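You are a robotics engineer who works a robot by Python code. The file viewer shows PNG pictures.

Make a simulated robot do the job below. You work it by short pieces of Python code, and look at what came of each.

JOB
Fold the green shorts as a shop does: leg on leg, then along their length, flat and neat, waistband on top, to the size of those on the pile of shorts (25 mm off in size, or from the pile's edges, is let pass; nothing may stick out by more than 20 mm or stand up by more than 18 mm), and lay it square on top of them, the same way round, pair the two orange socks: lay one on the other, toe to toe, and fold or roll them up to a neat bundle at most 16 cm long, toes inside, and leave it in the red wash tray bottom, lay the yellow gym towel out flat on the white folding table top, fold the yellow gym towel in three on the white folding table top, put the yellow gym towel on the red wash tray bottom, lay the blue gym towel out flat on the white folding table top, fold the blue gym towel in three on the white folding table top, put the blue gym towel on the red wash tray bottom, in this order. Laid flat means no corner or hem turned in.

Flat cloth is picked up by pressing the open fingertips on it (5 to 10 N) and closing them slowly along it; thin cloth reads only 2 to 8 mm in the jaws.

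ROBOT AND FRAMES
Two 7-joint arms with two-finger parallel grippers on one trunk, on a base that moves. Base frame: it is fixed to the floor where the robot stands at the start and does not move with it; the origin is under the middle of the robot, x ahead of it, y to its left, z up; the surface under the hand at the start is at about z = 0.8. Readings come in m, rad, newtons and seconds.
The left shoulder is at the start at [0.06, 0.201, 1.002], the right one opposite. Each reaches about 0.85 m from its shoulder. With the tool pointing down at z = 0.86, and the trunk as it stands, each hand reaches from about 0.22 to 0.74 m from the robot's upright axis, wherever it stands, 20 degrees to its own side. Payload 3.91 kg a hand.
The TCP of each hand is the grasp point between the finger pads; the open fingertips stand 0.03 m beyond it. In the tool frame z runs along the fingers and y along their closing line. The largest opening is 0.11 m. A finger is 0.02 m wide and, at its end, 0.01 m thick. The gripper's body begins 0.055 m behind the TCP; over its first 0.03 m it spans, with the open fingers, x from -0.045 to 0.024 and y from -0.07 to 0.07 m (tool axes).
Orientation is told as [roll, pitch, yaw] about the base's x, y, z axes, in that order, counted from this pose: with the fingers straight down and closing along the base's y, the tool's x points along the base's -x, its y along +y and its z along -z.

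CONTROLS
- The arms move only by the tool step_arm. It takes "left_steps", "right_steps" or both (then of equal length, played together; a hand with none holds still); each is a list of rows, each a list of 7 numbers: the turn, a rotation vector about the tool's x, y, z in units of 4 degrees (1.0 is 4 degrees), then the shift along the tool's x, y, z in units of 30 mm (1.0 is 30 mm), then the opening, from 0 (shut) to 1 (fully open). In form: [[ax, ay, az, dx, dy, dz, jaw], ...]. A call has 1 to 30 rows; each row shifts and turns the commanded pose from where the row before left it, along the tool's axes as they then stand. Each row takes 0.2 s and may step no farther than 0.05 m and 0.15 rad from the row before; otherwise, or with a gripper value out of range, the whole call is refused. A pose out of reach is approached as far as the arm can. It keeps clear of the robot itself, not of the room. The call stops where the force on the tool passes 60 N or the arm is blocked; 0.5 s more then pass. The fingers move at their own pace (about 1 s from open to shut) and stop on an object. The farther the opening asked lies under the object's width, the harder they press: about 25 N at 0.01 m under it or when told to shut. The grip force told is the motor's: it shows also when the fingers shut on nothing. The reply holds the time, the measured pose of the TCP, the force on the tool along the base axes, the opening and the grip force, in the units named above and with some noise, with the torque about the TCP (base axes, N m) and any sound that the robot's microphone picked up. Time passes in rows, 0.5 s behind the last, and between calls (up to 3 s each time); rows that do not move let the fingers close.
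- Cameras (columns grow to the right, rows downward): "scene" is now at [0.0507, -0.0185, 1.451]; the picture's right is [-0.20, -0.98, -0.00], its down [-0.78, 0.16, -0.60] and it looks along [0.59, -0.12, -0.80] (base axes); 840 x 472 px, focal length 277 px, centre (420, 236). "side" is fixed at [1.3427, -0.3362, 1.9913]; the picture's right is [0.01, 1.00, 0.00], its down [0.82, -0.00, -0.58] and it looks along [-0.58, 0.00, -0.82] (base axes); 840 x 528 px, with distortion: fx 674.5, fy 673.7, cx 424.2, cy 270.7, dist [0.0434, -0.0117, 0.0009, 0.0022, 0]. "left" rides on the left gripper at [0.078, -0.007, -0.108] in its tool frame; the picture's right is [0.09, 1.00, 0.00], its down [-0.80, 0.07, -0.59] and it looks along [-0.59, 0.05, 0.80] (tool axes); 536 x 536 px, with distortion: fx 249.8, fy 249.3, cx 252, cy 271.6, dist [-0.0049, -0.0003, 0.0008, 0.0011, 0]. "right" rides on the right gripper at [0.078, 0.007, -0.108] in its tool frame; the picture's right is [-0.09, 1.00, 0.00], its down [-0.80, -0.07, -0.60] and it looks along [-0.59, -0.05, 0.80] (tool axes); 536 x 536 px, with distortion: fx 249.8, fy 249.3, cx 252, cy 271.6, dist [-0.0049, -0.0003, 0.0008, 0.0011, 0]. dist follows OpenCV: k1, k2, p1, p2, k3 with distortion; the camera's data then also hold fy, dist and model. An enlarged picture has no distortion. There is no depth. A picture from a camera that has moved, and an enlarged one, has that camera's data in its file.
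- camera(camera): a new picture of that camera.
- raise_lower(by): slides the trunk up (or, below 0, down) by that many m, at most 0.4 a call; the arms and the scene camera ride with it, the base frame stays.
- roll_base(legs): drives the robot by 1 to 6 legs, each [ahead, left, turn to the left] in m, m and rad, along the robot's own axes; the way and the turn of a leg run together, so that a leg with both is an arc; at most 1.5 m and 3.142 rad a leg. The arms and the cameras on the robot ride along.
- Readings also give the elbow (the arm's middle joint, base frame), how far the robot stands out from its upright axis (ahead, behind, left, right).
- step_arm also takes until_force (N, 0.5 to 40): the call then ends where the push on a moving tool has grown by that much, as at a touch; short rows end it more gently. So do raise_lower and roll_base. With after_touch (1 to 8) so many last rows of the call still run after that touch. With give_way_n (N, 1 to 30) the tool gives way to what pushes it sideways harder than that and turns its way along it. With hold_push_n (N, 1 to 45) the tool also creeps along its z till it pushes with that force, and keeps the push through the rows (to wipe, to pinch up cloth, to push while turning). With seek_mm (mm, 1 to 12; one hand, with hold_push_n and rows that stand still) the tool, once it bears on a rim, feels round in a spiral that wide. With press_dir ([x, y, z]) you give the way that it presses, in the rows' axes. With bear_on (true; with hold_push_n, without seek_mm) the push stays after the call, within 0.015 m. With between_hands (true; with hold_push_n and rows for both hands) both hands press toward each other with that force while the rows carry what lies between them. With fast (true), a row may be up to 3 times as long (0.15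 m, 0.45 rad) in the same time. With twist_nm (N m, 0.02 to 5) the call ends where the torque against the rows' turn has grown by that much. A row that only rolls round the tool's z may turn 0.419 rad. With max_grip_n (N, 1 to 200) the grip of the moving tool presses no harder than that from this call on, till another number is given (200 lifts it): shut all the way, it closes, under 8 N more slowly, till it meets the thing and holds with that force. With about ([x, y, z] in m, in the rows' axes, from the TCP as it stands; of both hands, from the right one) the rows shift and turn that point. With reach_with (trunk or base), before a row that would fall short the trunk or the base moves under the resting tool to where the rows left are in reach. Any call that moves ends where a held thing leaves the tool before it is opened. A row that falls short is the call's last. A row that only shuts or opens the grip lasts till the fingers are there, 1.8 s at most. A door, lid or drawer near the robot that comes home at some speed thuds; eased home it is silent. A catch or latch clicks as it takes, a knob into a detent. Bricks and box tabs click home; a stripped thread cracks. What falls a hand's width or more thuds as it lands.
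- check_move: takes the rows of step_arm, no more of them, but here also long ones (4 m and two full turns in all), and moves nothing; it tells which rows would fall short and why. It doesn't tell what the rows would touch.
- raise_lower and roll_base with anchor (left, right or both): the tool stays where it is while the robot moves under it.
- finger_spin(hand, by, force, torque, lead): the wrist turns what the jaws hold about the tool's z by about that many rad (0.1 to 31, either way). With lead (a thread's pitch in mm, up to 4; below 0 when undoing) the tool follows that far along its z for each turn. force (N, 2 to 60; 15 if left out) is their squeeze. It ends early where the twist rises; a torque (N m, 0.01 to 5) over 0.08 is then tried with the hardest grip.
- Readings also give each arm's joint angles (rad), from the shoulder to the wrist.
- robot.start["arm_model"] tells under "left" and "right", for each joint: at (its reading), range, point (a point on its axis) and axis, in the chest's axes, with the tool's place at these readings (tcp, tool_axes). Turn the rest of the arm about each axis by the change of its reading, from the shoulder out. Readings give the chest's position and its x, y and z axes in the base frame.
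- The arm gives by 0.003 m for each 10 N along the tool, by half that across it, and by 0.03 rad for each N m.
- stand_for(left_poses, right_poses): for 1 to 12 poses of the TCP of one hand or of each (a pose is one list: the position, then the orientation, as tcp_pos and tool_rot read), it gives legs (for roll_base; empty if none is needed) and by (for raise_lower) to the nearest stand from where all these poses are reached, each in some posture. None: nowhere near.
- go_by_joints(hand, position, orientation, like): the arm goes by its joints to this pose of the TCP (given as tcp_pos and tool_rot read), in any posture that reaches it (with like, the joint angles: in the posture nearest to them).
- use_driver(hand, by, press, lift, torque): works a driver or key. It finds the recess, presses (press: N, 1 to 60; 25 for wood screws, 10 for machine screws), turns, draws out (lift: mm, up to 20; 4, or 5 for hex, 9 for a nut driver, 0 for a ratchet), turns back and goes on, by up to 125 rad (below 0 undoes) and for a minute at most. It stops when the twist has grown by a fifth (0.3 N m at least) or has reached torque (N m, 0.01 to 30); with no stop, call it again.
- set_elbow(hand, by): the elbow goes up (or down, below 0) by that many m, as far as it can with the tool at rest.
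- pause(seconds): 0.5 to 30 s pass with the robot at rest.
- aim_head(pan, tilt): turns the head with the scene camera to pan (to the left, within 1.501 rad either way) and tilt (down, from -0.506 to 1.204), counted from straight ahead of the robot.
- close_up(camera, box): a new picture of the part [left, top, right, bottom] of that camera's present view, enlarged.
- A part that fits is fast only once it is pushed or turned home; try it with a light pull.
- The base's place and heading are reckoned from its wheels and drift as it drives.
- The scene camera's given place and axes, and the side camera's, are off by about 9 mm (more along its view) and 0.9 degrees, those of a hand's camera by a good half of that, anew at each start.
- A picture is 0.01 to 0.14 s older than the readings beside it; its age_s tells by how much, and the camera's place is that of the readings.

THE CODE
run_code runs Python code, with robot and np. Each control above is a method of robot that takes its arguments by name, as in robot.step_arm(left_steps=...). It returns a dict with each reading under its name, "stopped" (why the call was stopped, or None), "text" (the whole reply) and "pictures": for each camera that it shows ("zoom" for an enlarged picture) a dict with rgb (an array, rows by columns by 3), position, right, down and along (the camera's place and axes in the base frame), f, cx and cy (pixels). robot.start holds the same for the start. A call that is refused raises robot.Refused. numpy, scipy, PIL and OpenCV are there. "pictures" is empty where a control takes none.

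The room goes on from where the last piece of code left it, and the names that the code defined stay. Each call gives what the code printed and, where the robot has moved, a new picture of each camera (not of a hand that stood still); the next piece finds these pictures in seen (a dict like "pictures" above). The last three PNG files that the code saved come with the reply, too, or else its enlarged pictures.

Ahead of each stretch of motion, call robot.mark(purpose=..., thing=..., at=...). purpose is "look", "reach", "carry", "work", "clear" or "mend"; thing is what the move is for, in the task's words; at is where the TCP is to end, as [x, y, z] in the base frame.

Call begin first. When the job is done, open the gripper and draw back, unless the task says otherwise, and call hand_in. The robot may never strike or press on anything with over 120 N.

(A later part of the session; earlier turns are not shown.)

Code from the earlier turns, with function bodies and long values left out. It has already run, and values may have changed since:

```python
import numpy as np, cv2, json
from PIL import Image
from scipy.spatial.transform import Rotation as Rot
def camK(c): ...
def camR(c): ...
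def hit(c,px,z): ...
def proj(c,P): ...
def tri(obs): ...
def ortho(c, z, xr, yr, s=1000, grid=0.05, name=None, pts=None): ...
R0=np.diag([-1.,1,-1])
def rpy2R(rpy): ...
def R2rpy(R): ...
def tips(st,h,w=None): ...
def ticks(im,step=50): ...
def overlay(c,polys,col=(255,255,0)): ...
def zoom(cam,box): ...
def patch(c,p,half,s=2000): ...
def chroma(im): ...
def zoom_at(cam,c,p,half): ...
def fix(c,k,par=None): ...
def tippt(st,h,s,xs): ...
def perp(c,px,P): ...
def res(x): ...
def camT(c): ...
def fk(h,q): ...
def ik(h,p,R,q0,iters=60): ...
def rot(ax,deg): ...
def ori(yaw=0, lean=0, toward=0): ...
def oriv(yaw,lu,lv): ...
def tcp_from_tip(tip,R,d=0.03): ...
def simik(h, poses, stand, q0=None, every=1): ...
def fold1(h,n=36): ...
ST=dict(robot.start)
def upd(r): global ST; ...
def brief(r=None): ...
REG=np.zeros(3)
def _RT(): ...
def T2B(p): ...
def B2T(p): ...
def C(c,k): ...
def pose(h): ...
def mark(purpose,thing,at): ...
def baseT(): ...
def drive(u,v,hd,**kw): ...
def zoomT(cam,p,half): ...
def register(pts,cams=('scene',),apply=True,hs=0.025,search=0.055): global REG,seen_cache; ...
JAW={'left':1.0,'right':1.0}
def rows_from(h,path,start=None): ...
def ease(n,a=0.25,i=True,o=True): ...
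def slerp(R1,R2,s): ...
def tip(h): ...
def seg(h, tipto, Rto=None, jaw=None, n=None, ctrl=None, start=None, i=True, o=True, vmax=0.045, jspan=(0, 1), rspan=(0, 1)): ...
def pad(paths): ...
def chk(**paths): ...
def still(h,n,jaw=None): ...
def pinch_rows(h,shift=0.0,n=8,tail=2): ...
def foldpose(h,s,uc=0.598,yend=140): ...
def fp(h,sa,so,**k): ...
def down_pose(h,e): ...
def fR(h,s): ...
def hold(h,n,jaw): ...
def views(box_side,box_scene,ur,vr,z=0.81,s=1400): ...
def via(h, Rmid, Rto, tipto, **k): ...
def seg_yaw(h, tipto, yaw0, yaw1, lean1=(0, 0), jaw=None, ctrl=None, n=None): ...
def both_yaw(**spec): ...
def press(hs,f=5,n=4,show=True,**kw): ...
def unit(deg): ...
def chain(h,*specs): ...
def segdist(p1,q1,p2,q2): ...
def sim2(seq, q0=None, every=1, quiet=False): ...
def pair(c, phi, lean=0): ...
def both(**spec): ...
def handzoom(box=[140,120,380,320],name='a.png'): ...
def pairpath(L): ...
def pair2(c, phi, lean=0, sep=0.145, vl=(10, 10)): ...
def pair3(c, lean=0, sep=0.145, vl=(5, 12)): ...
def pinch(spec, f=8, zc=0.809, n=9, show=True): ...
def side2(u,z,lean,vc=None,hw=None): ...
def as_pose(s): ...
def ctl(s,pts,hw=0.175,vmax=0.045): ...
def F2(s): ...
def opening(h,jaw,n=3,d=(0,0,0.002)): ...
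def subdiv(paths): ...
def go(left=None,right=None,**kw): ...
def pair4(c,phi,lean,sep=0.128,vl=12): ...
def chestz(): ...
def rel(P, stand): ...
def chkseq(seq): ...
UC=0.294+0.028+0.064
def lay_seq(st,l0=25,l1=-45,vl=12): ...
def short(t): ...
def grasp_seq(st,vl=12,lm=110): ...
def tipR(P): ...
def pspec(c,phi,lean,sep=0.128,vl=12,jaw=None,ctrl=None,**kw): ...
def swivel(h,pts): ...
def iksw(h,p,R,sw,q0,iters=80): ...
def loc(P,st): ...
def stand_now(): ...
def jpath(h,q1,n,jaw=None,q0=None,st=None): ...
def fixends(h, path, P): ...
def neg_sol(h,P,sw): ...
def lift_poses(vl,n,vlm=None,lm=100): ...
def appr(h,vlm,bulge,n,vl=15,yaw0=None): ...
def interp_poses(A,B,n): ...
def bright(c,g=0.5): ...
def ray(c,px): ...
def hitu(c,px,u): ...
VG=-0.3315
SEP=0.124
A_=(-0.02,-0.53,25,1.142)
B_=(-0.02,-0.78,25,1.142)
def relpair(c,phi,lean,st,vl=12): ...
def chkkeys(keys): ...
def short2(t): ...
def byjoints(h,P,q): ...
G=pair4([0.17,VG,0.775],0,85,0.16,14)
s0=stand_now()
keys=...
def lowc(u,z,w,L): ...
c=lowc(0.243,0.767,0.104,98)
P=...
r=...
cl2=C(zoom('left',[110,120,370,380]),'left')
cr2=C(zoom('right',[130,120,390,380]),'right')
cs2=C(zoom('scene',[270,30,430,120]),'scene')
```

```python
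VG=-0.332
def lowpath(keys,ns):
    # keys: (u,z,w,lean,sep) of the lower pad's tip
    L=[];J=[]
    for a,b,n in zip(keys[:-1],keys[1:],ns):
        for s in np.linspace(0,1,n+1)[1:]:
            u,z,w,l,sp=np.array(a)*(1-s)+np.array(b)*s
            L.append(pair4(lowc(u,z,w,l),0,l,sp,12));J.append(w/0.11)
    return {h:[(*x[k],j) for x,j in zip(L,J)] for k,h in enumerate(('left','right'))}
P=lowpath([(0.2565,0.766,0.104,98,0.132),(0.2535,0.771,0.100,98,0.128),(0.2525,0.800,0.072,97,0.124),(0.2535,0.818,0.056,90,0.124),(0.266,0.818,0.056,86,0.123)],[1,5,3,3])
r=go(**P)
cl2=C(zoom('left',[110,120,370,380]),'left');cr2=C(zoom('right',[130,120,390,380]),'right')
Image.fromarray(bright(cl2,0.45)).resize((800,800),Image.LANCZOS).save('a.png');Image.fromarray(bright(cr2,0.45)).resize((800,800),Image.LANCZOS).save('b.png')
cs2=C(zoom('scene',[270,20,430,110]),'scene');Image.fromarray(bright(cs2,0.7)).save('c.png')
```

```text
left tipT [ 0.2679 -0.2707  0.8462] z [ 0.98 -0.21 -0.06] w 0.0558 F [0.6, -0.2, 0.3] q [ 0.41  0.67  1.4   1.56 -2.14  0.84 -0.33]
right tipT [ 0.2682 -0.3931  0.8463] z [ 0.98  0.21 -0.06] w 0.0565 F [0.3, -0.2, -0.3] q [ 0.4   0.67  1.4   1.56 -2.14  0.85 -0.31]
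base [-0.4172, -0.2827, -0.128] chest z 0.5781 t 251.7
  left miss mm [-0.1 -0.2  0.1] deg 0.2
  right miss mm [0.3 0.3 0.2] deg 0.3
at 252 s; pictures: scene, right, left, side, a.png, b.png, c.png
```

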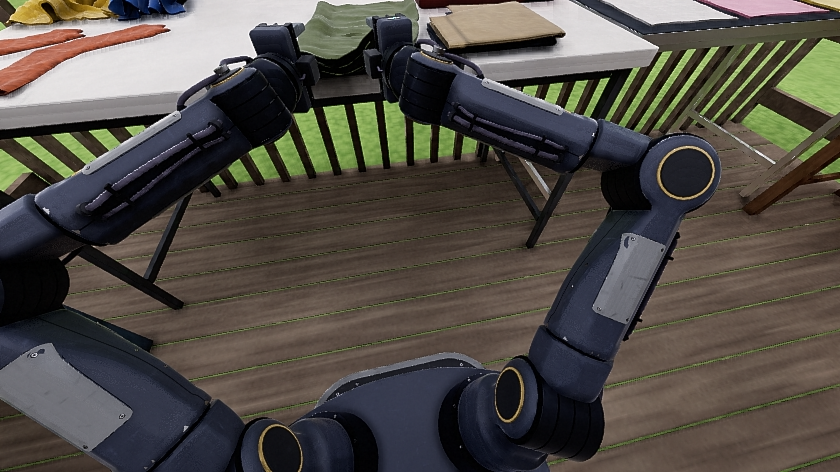

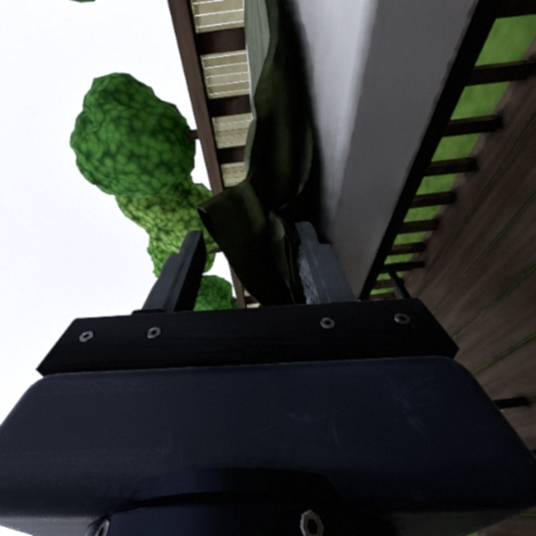

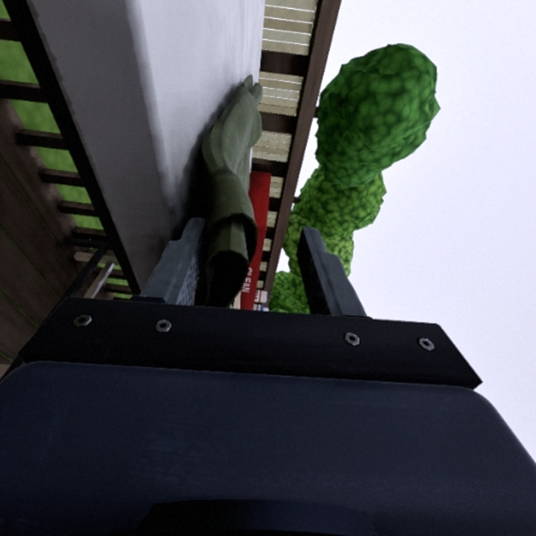

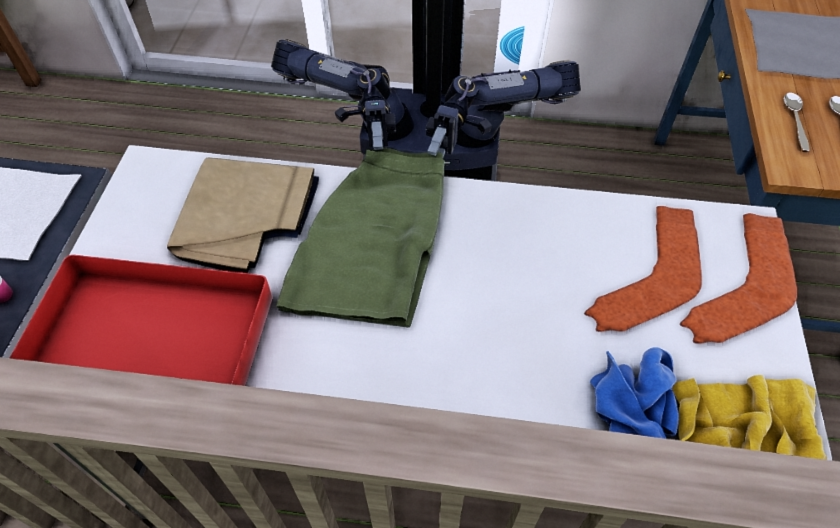

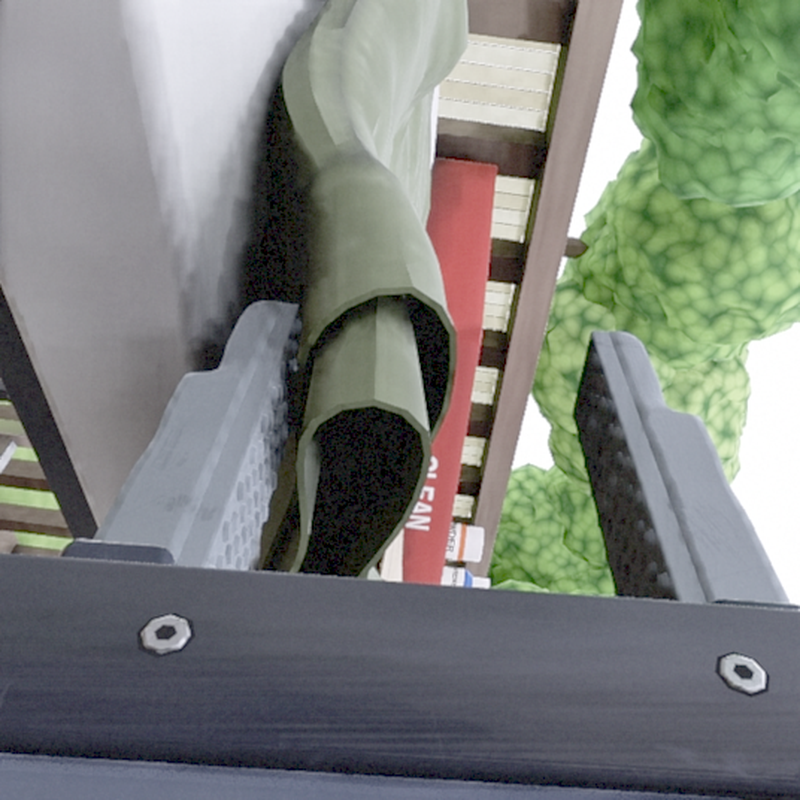

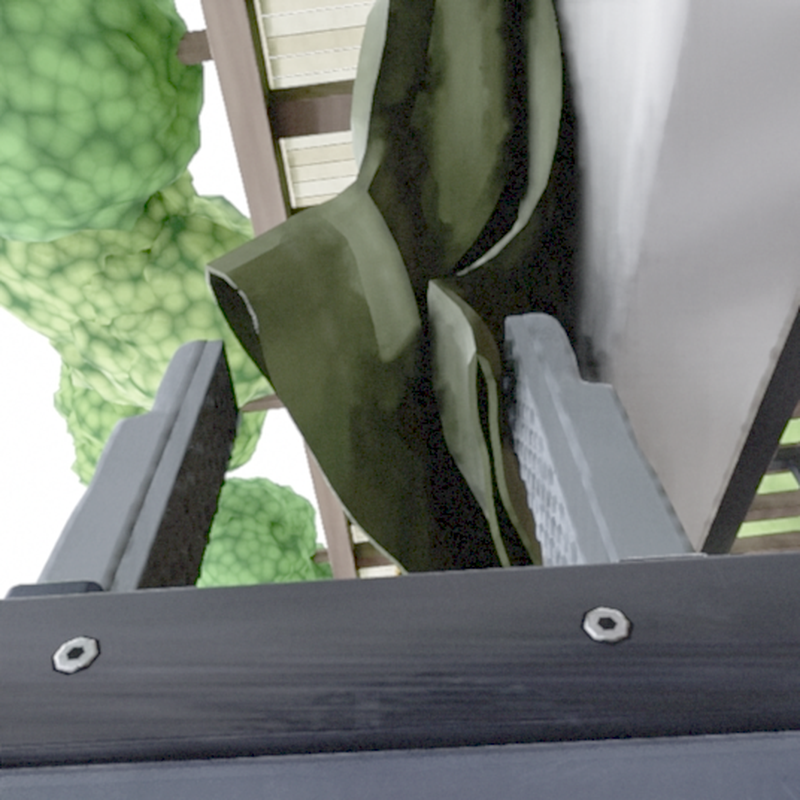

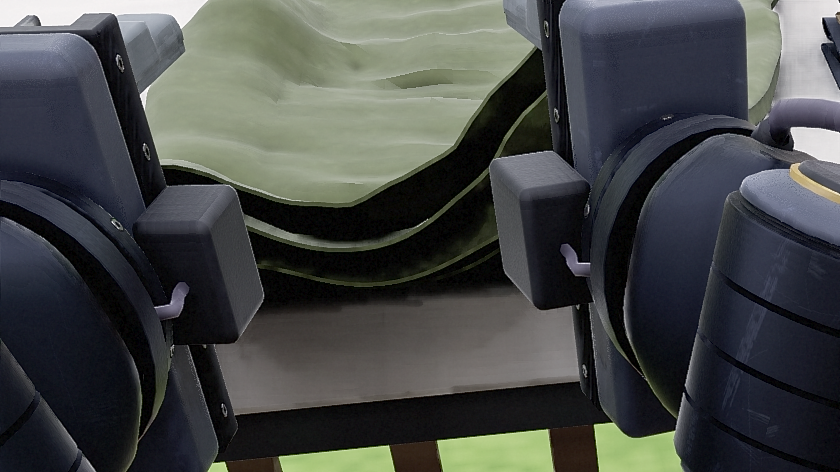

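```python
a=C(zoom('side',[340,115,470,197]),'side');Image.fromarray(ticks(a['rgb'])).save('a.png')
k=536/800
for v in(-0.39,-0.40,-0.41,-0.42,-0.43):
    o=np.array(cr2['position']);out=[]
    for px in((210,270),(258,330),(300,430),(345,500),(362,185),(432,283),(478,355)):
        d=ray(cr2,np.array(px)*k)[0];p=o+d*(v-o[1])/d[1];out.append(np.round(p[[0,2]],3).tolist())
    print(v,out)
print([hitu(cs2,p,0.24).round(3).tolist() for p in((350,205),(450,150),(490,95),(535,50))])
print([hitu(cs2,p,0.26).round(3).tolist() for p in((350,205),(450,150),(490,95),(535,50))])
```

```text
-0.39 [[0.315, 0.884], [0.288, 0.871], [0.253, 0.862], [0.234, 0.854], [0.35, 0.842], [0.298, 0.829], [0.27, 0.823]]
-0.4 [[0.3, 0.881], [0.275, 0.869], [0.243, 0.861], [0.225, 0.853], [0.331, 0.843], [0.284, 0.831], [0.258, 0.825]]
-0.41 [[0.284, 0.877], [0.261, 0.867], [0.233, 0.859], [0.217, 0.853], [0.312, 0.843], [0.27, 0.832], [0.246, 0.827]]
-0.42 [[0.268, 0.874], [0.248, 0.864], [0.223, 0.858], [0.209, 0.852], [0.293, 0.843], [0.255, 0.834], [0.235, 0.829]]
-0.43 [[0.252, 0.87], [0.235, 0.862], [0.213, 0.856], [0.2, 0.851], [0.274, 0.844], [0.241, 0.835], [0.223, 0.831]]
[[0.24, -0.323, 0.836], [0.24, -0.359, 0.85], [0.24, -0.374, 0.864], [0.24, -0.391, 0.876]]
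[[0.26, -0.321, 0.829], [0.26, -0.359, 0.843], [0.26, -0.375, 0.858], [0.26, -0.392, 0.87]]
at 252 s; pictures: a.png
```

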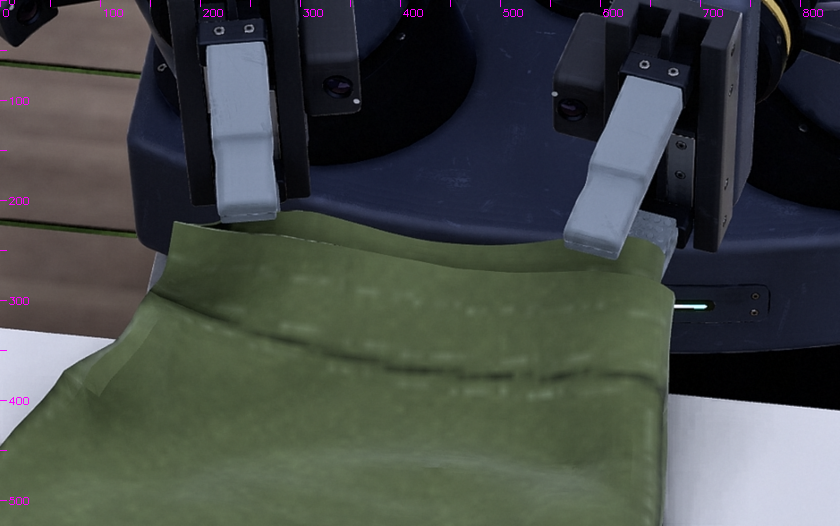

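```python
print(tri([(a,(175,222)),(cr2,np.array((210,270))*k)]))
P=lowpath([(0.266,0.818,0.056,86,0.123),(0.266,0.819,0.068,82,0.123),(0.266,0.820,0.070,65,0.123),(0.263,0.821,0.0,65,0.123),(0.263,0.821,0.0,65,0.123)],[2,4,9,3])
chk(**P)
r=go(**P);print([ST[h+'_gripper_force'] for h in('left','right')])
cl2=C(zoom('left',[140,140,360,360]),'left');cr2=C(zoom('right',[140,140,360,360]),'right')
Image.fromarray(np.hstack([bright(cl2,0.45),bright(cr2,0.45)])).resize((1500,750),Image.LANCZOS).save('b.png')
a=C(zoom('side',[340,115,470,197]),'side');Image.fromarray(ticks(a['rgb'])).save('a.png')
cs2=C(zoom('scene',[270,20,430,110]),'scene');Image.fromarray(bright(cs2,0.7)).save('c.png')
```

```text
(array([ 0.2634, -0.4262,  0.8715]), [0.003, 0.003])
18 rows: every row is in reach
left tipT [ 0.2637 -0.2707  0.8216] z [ 0.89 -0.21 -0.41] w 0.0058 F [0.8, 0.5, 0.3] q [ 0.29  0.68  1.41  1.33 -1.64  1.06 -0.7 ]
right tipT [ 0.2629 -0.394   0.8218] z [ 0.89  0.2  -0.42] w 0.0058 F [0.5, 0.2, -0.3] q [ 0.28  0.68  1.4   1.33 -1.64  1.08 -0.69]
base [-0.4172, -0.2827, -0.128] chest z 0.578 t 255.7
  left miss mm [ 0.7 -0.1  0.5] deg 0.2
  right miss mm [-0.1 -0.4  0.9] deg 0.2
[16.6, 21.6]
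at 256 s; pictures: scene, right, left, side, b.png, a.png, c.png
```

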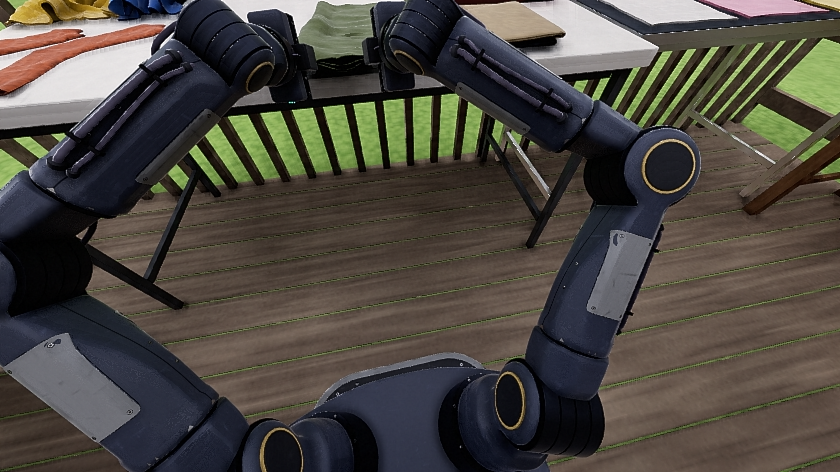

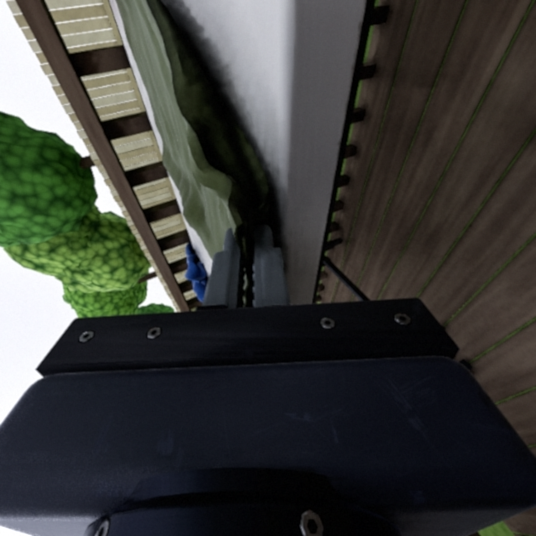

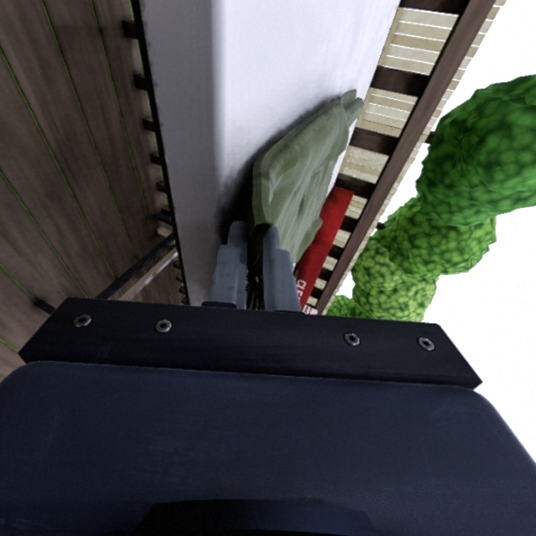

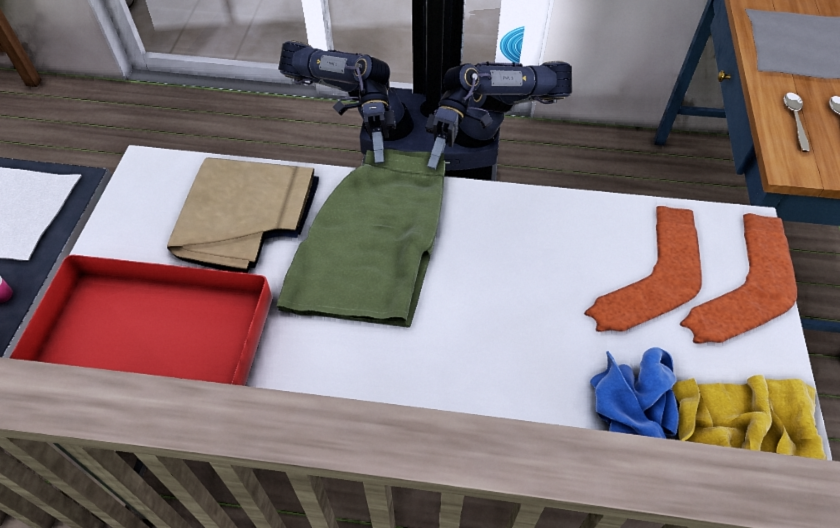

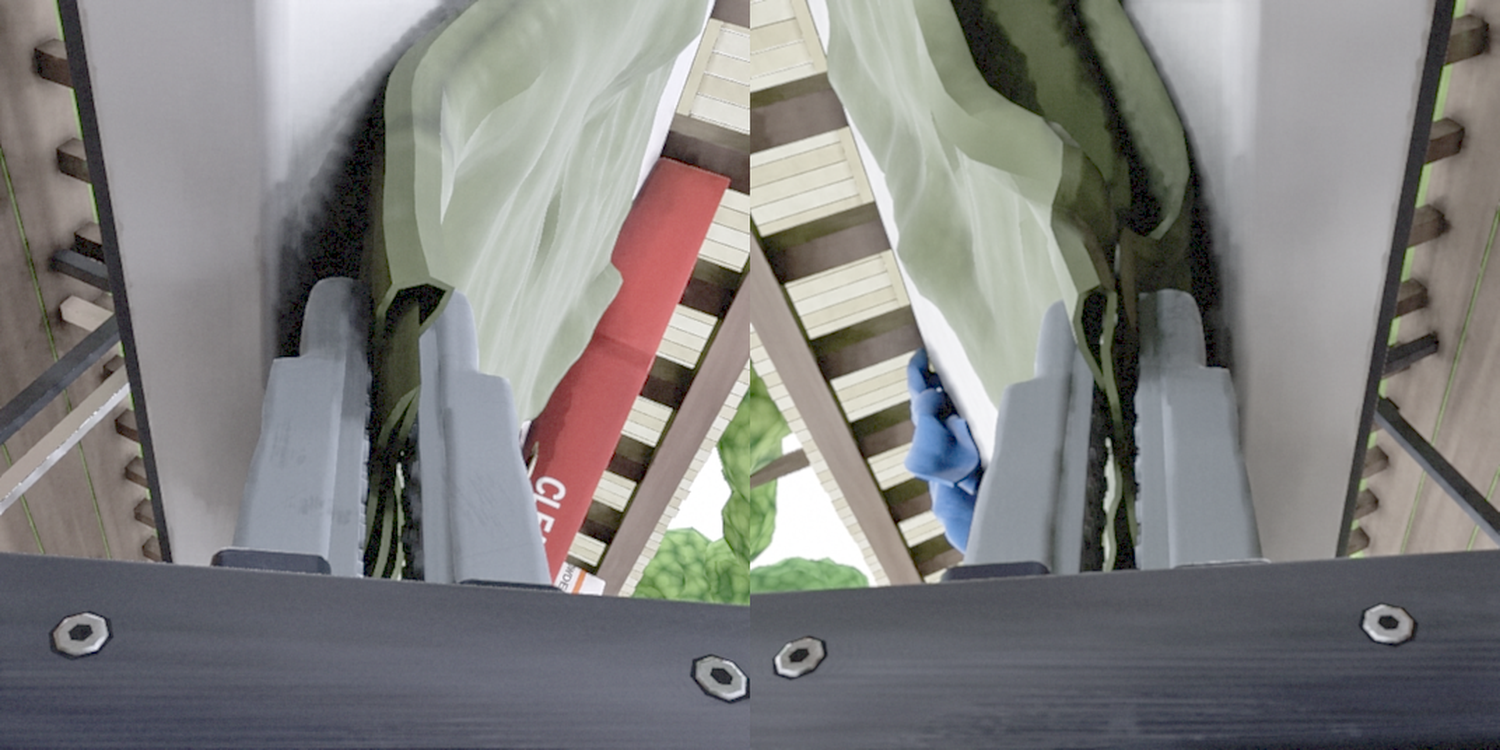

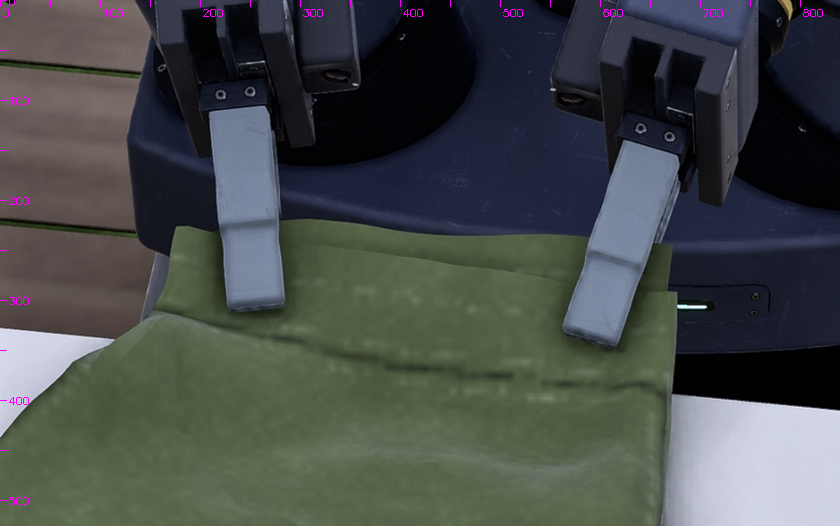

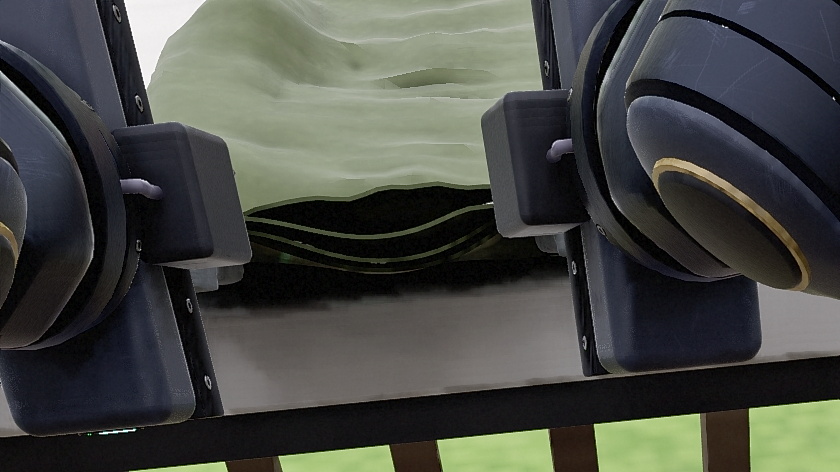

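```python
SEP=0.124
mark('carry','green shorts',[0.28,VG+0.02,1.42])
P=both(**pspec([0.285,VG+0.02,0.85],0,52,SEP,12,jaw=0.0,vmax=0.02));chk(**P)
r=go(**P)
if not r['stopped']:
    r=upd(robot.raise_lower(by=0.40));brief(r)
    Image.fromarray(r['pictures']['side']['rgb'] if 'side' in r['pictures'] else robot.camera(camera='side')['pictures']['side']['rgb']).save('a.png')
```

```text
4 rows: every row is in reach
left tipT [ 0.2849 -0.2505  0.8497] z [ 0.77 -0.21 -0.6 ] w 0.0058 F [0.9, -0.2, -0.2] q [ 0.04  0.76  1.36  0.83 -1.46  1.36 -1.05]
right tipT [ 0.2853 -0.3734  0.8501] z [ 0.77  0.21 -0.6 ] w 0.0058 F [0.0, -0.3, -0.3] q [-0.08  0.79  1.31  0.78 -1.51  1.37 -1.  ]
base [-0.4172, -0.2827, -0.128] chest z 0.5779 t 257.2
  left miss mm [-0.  -0.5 -0.3] deg 0.2
  right miss mm [0.3 0.6 0.1] deg 0.2
left tipT [ 0.285  -0.2502  1.2495] z [ 0.77 -0.21 -0.6 ] w 0.0058 F [0.7, 0.0, -0.8] q [ 0.05  0.76  1.38  0.84 -1.48  1.36 -1.04]
right tipT [ 0.286  -0.3738  1.2487] z [ 0.77  0.21 -0.6 ] w 0.0058 F [0.2, -0.1, -1.5] q [-0.07  0.8   1.34  0.8  -1.53  1.38 -0.99]
base [-0.4172, -0.2827, -0.128] chest z 0.978 t 262.6
at 263 s; pictures: scene, right, left, side, a.png
```

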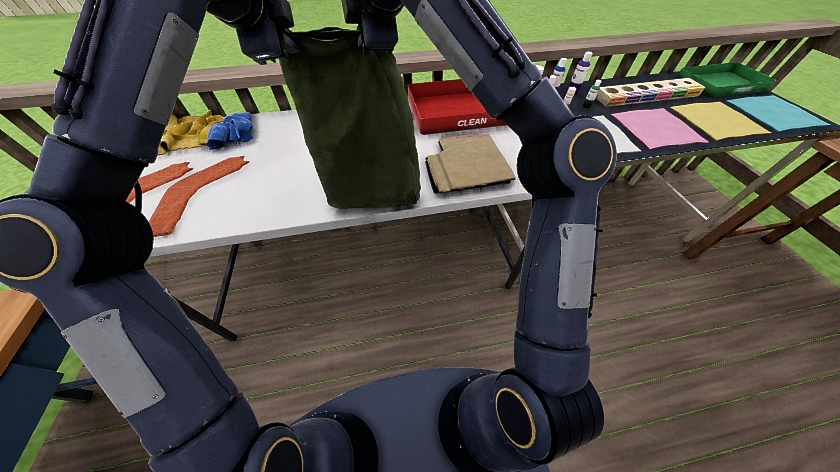

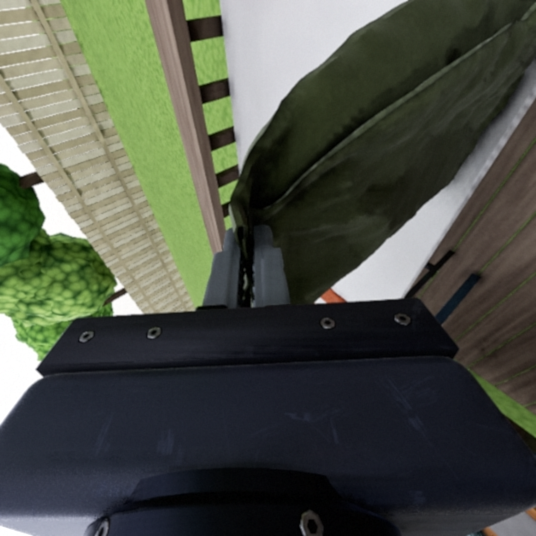

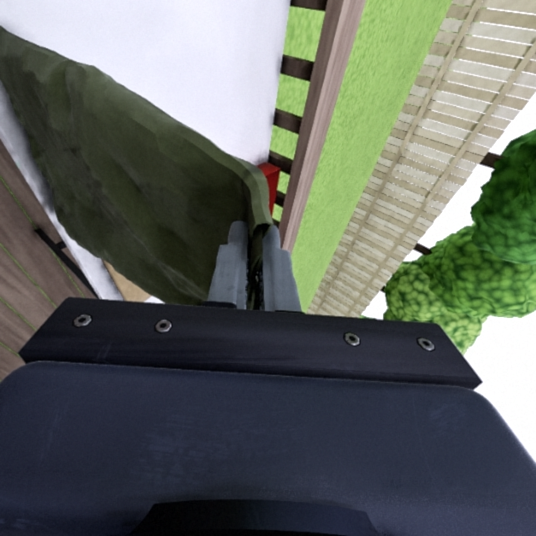

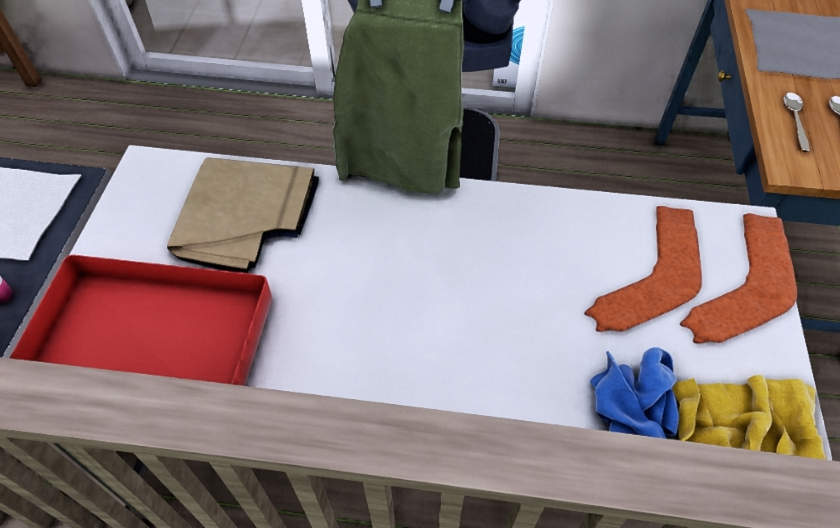

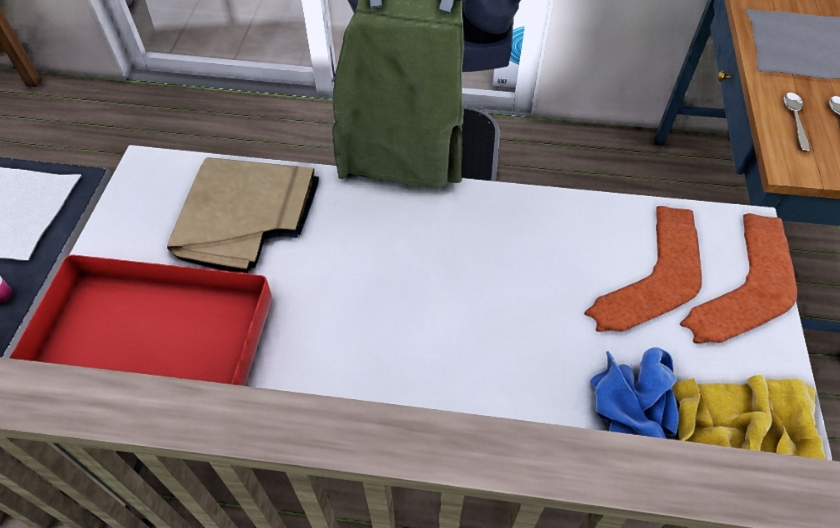

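```python
mark('carry','green shorts',[0.57,-0.23,1.43])
r=upd(robot.raise_lower(by=float(1.141-chestz())))
r=drive(-0.02,-0.53,25);brief(r);print(baseT())
```

```text
left tipT [ 0.544  -0.1829  1.4124] z [ 0.79  0.12 -0.6 ] w 0.0058 F [0.6, 0.6, -0.8] q [ 0.04  0.76  1.38  0.83 -1.47  1.36 -1.05]
right tipT [ 0.5948 -0.2957  1.4122] z [ 0.62  0.5  -0.6 ] w 0.0058 F [0.3, -0.3, -1.8] q [-0.08  0.8   1.33  0.79 -1.53  1.38 -1.  ]
base [-0.0973, -0.5213, 0.29] chest z 1.1407 t 268.8
(np.float64(-0.026558789633223598), np.float64(-0.5293864433535038), np.float64(24.425776058793872))
at 269 s; pictures: scene, right, left, side
```

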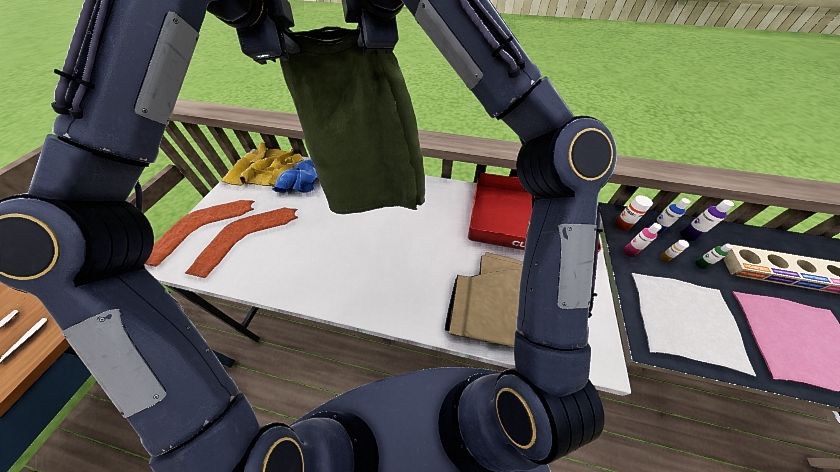

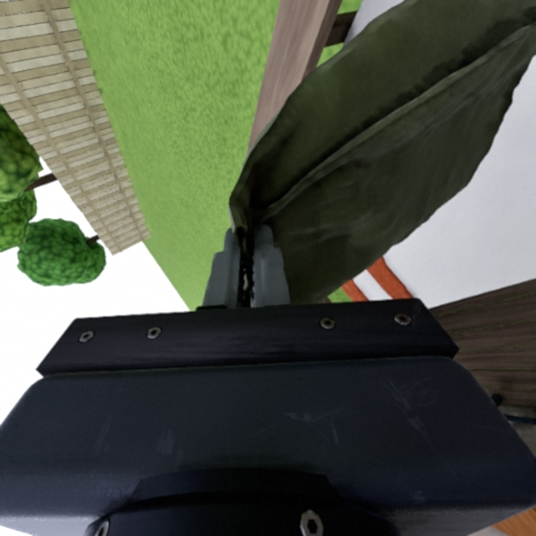

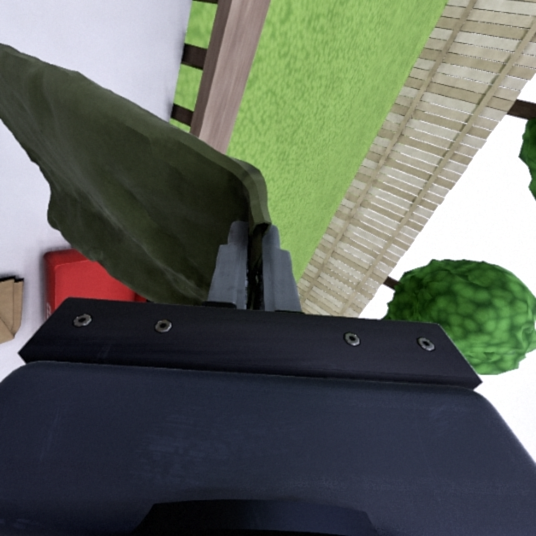

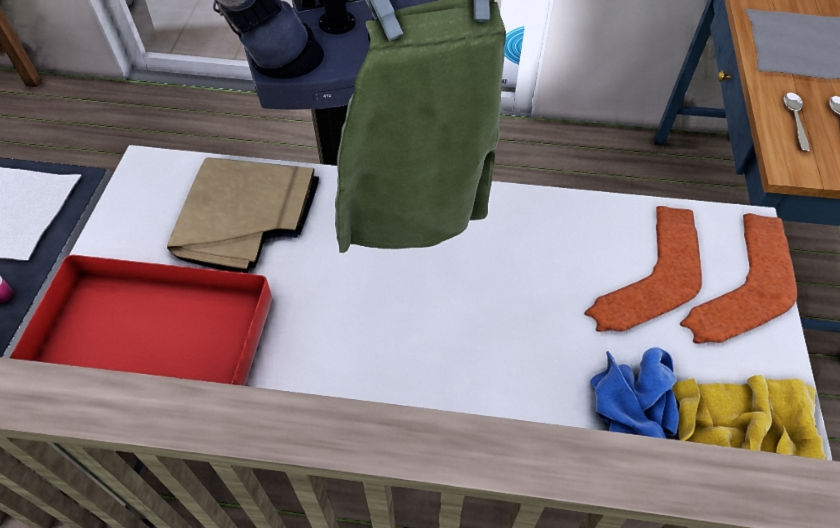

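```python
a=C(zoom('side',[150,140,340,290]),'side');b=C(zoom('scene',[420,200,660,400]),'scene')
ia=ortho(a,0.824,(0.24,0.66),(-0.88,-0.48),s=2000,name='a.png');ib=ortho(b,0.824,(0.24,0.66),(-0.88,-0.48),s=2000,name='b.png')
print(REG)
```

```text
[ 0.0009 -0.0004  0.    ]
at 272 s; pictures: a.png, b.png
```

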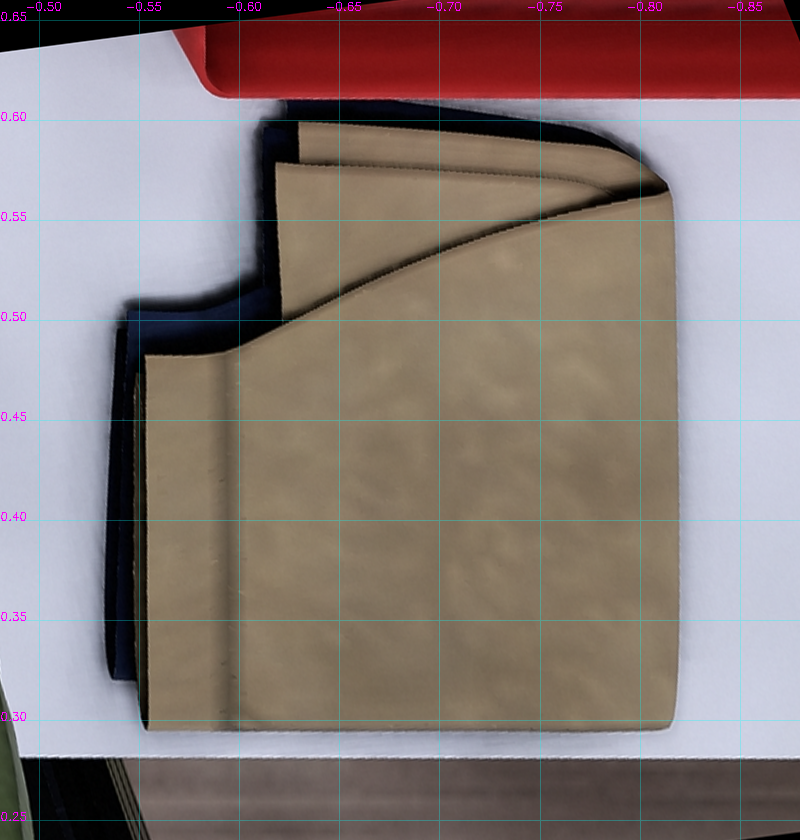

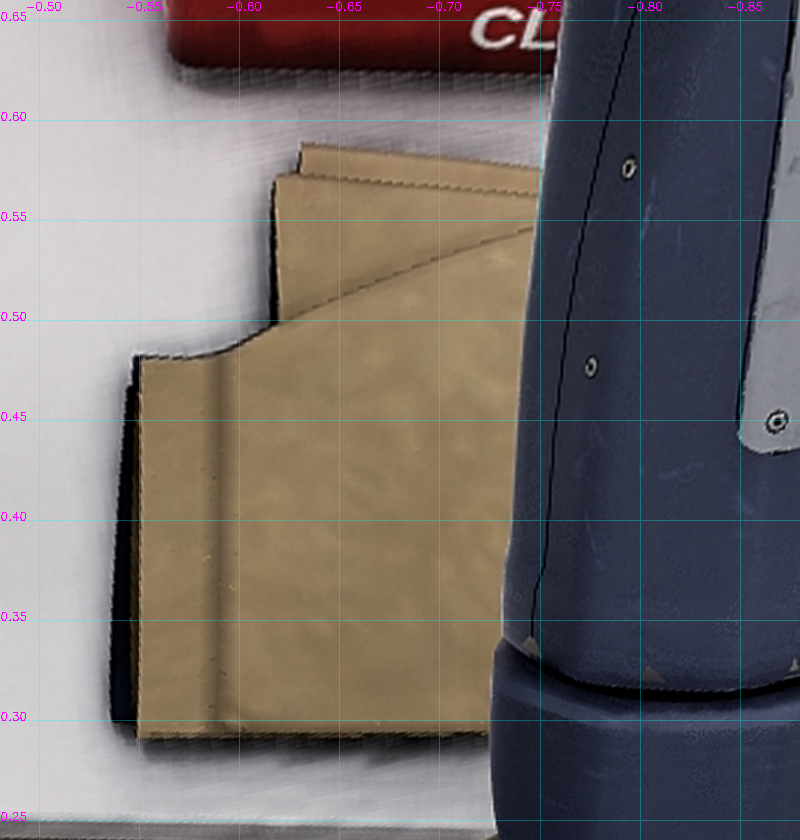

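```python
UC=0.383
def pair_state():
    l,r_=tip('left'),tip('right');d=np.array(l)-np.array(r_)
    return (np.array(l)+np.array(r_))/2,np.degrees(np.arctan2(-d[0],d[1]))
def pairmove(keys,n,jaw=0.0,i=True,o=True):
    # keys: list of (u,v,z,phi,lean[,vl]); Bezier through them as control points
    K=[np.array(list(k)+([12] if len(k)==5 else []),float) for k in keys];L=[]
    for s in ease(n,i=i,o=o):
        Q=list(K)
        while len(Q)>1:Q=[a*(1-s)+b*s for a,b in zip(Q[:-1],Q[1:])]
        x=Q[0];L.append(pair4(x[:3],x[3],x[4],SEP,x[5]))
    return {h:[(*x[k],jaw) for x in L] for k,h in enumerate(('left','right'))}
c,phi=pair_state();print(c,phi)
P=pairmove([(*c,phi,52),(0.47,-0.25,1.33,55,32),(UC,-0.28,1.285,90,18)],20)
chk(**P)
mark('carry','green shorts',[UC,-0.28,1.31])
```

```text
[ 0.5694 -0.2393  1.4123] 24.216442118174644
20 rows: every row is in reach
at 273 s; pictures: scene, side
```

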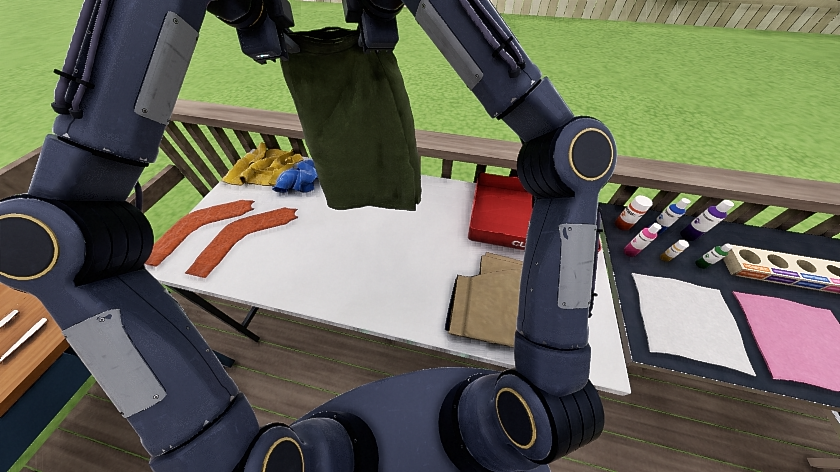

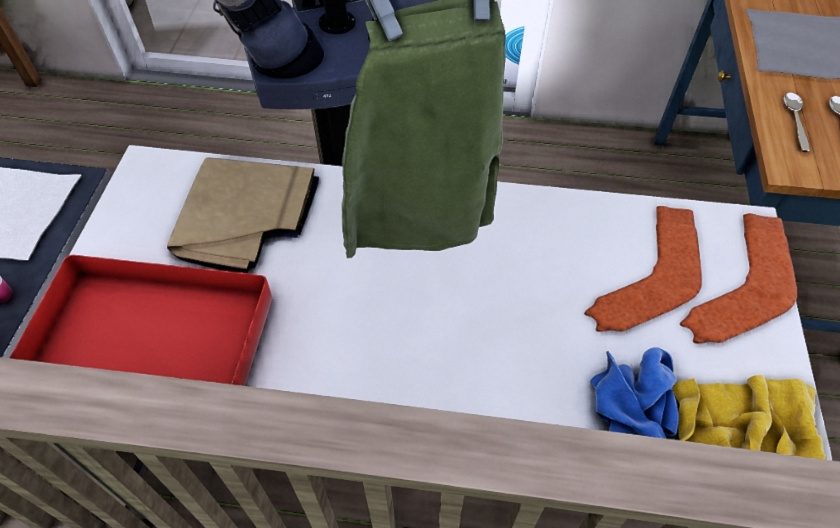

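```python
r=go(**P)
a=C(zoom('side',[280,0,600,300]),'side');Image.fromarray(ticks(a['rgb'])).save('a.png')
b=C(zoom('scene',[200,60,640,400]),'scene');Image.fromarray(ticks(b['rgb'])).save('b.png')
```

```text
left tipT [ 0.3195 -0.2804  1.2855] z [ 0.21  0.3  -0.93] w 0.0058 F [0.4, 0.2, -1.2] q [-0.02  0.41  1.05  1.44 -0.91  1.79  0.51]
right tipT [ 0.4438 -0.2802  1.2853] z [-0.21  0.31 -0.93] w 0.0058 F [0.0, 0.4, -1.0] q [-0.2   1.03  1.45  0.56 -1.11  1.98 -1.91]
base [-0.0973, -0.5213, 0.29] chest z 1.1412 t 277.7
  left miss mm [-1.5 -0.3  0.5] deg 0.3
  right miss mm [-1.3 -0.3  0.3] deg 0.3
at 278 s; pictures: scene, right, left, side, a.png, b.png
```

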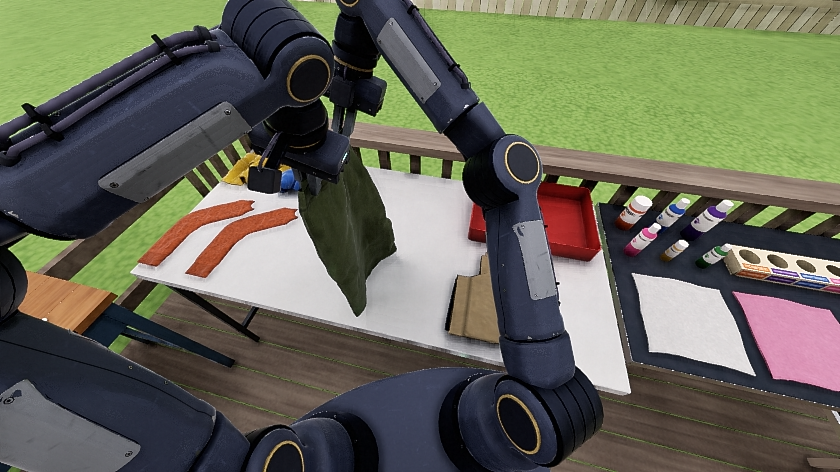

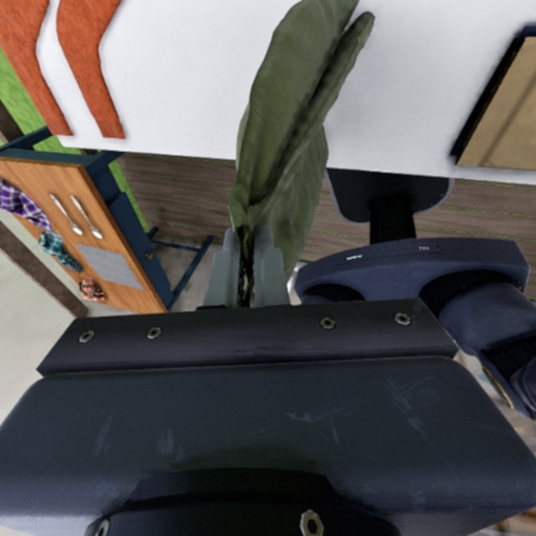

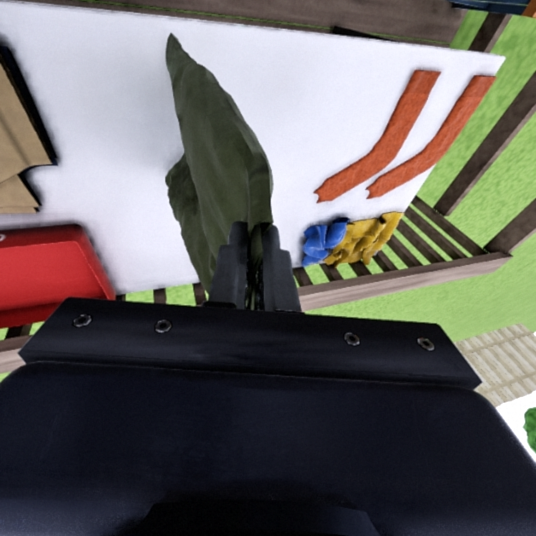

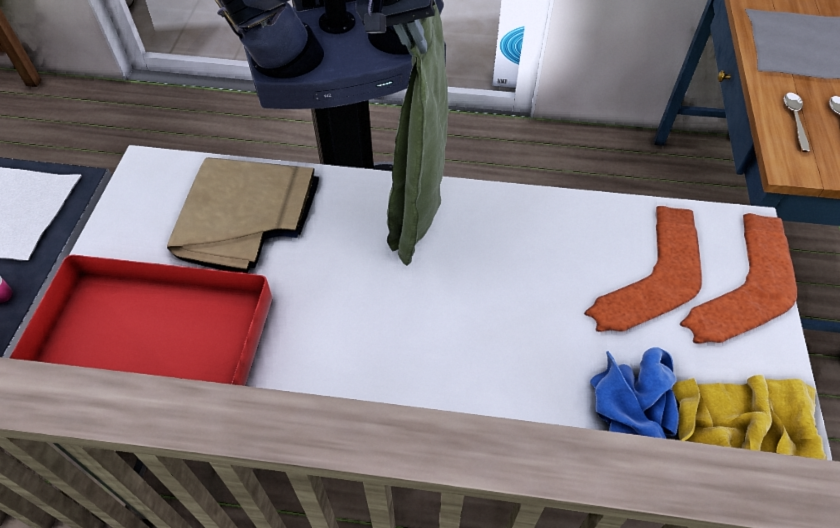

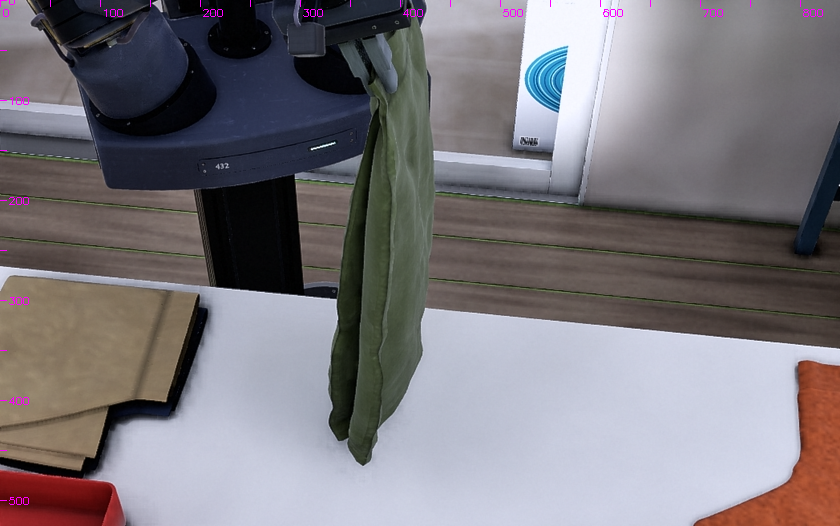

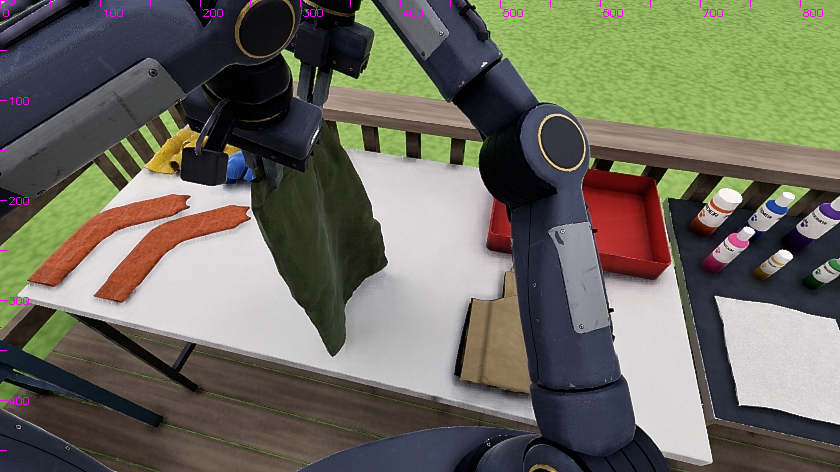

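```python
cl2=C(zoom('left',[100,0,300,200]),'left')
print('near hem',tri([(cl2,(172*2.68-268,35*2.68)),(b,(333,355))]))
print('far hem',tri([(a,(343,440)),(b,(387,264))]))
mark('carry','green shorts',[UC,-0.50,1.15])
P=pairmove([(UC,-0.28,1.285,90,18),(UC,-0.36,1.22,90,25),(UC,-0.42,1.13,90,28),(UC,-0.50,1.12,90,28)],14)
chk(**P)
r=go(**P)
a=C(zoom('side',[200,60,520,300]),'side');Image.fromarray(ticks(a['rgb'])).save('a.png')
b=C(zoom('scene',[220,120,580,400]),'scene');Image.fromarray(ticks(b['rgb'])).save('b.png')
_=ortho(a,0.808,(0.22,0.7),(-0.7,-0.1),s=1600,name='c.png')
```

```text
near hem (array([ 0.2744, -0.2928,  0.8565]), [0.0017, 0.0017])
far hem (array([ 0.523 , -0.3286,  0.8345]), [0.0075, 0.0075])
14 rows: every row is in reach
left tipT [ 0.3224 -0.4995  1.1186] z [ 0.21  0.46 -0.86] w 0.0058 F [0.6, 0.4, -0.4] q [-0.68  0.93  0.79  1.53 -1.06  1.74  1.2 ]
right tipT [ 0.4451 -0.5011  1.1202] z [-0.21  0.45 -0.87] w 0.0058 F [0.5, 0.2, -1.6] q [ 0.98  0.93  1.66  1.69 -0.8   1.45 -2.04]
base [-0.0973, -0.5213, 0.29] chest z 1.1413 t 281.9
  left miss mm [ 1.4  0.6 -1.4] deg 0.2
  right miss mm [ 0.  -0.9  0.3] deg 0.5
at 282 s; pictures: scene, right, left, side, a.png, b.png, c.png
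```

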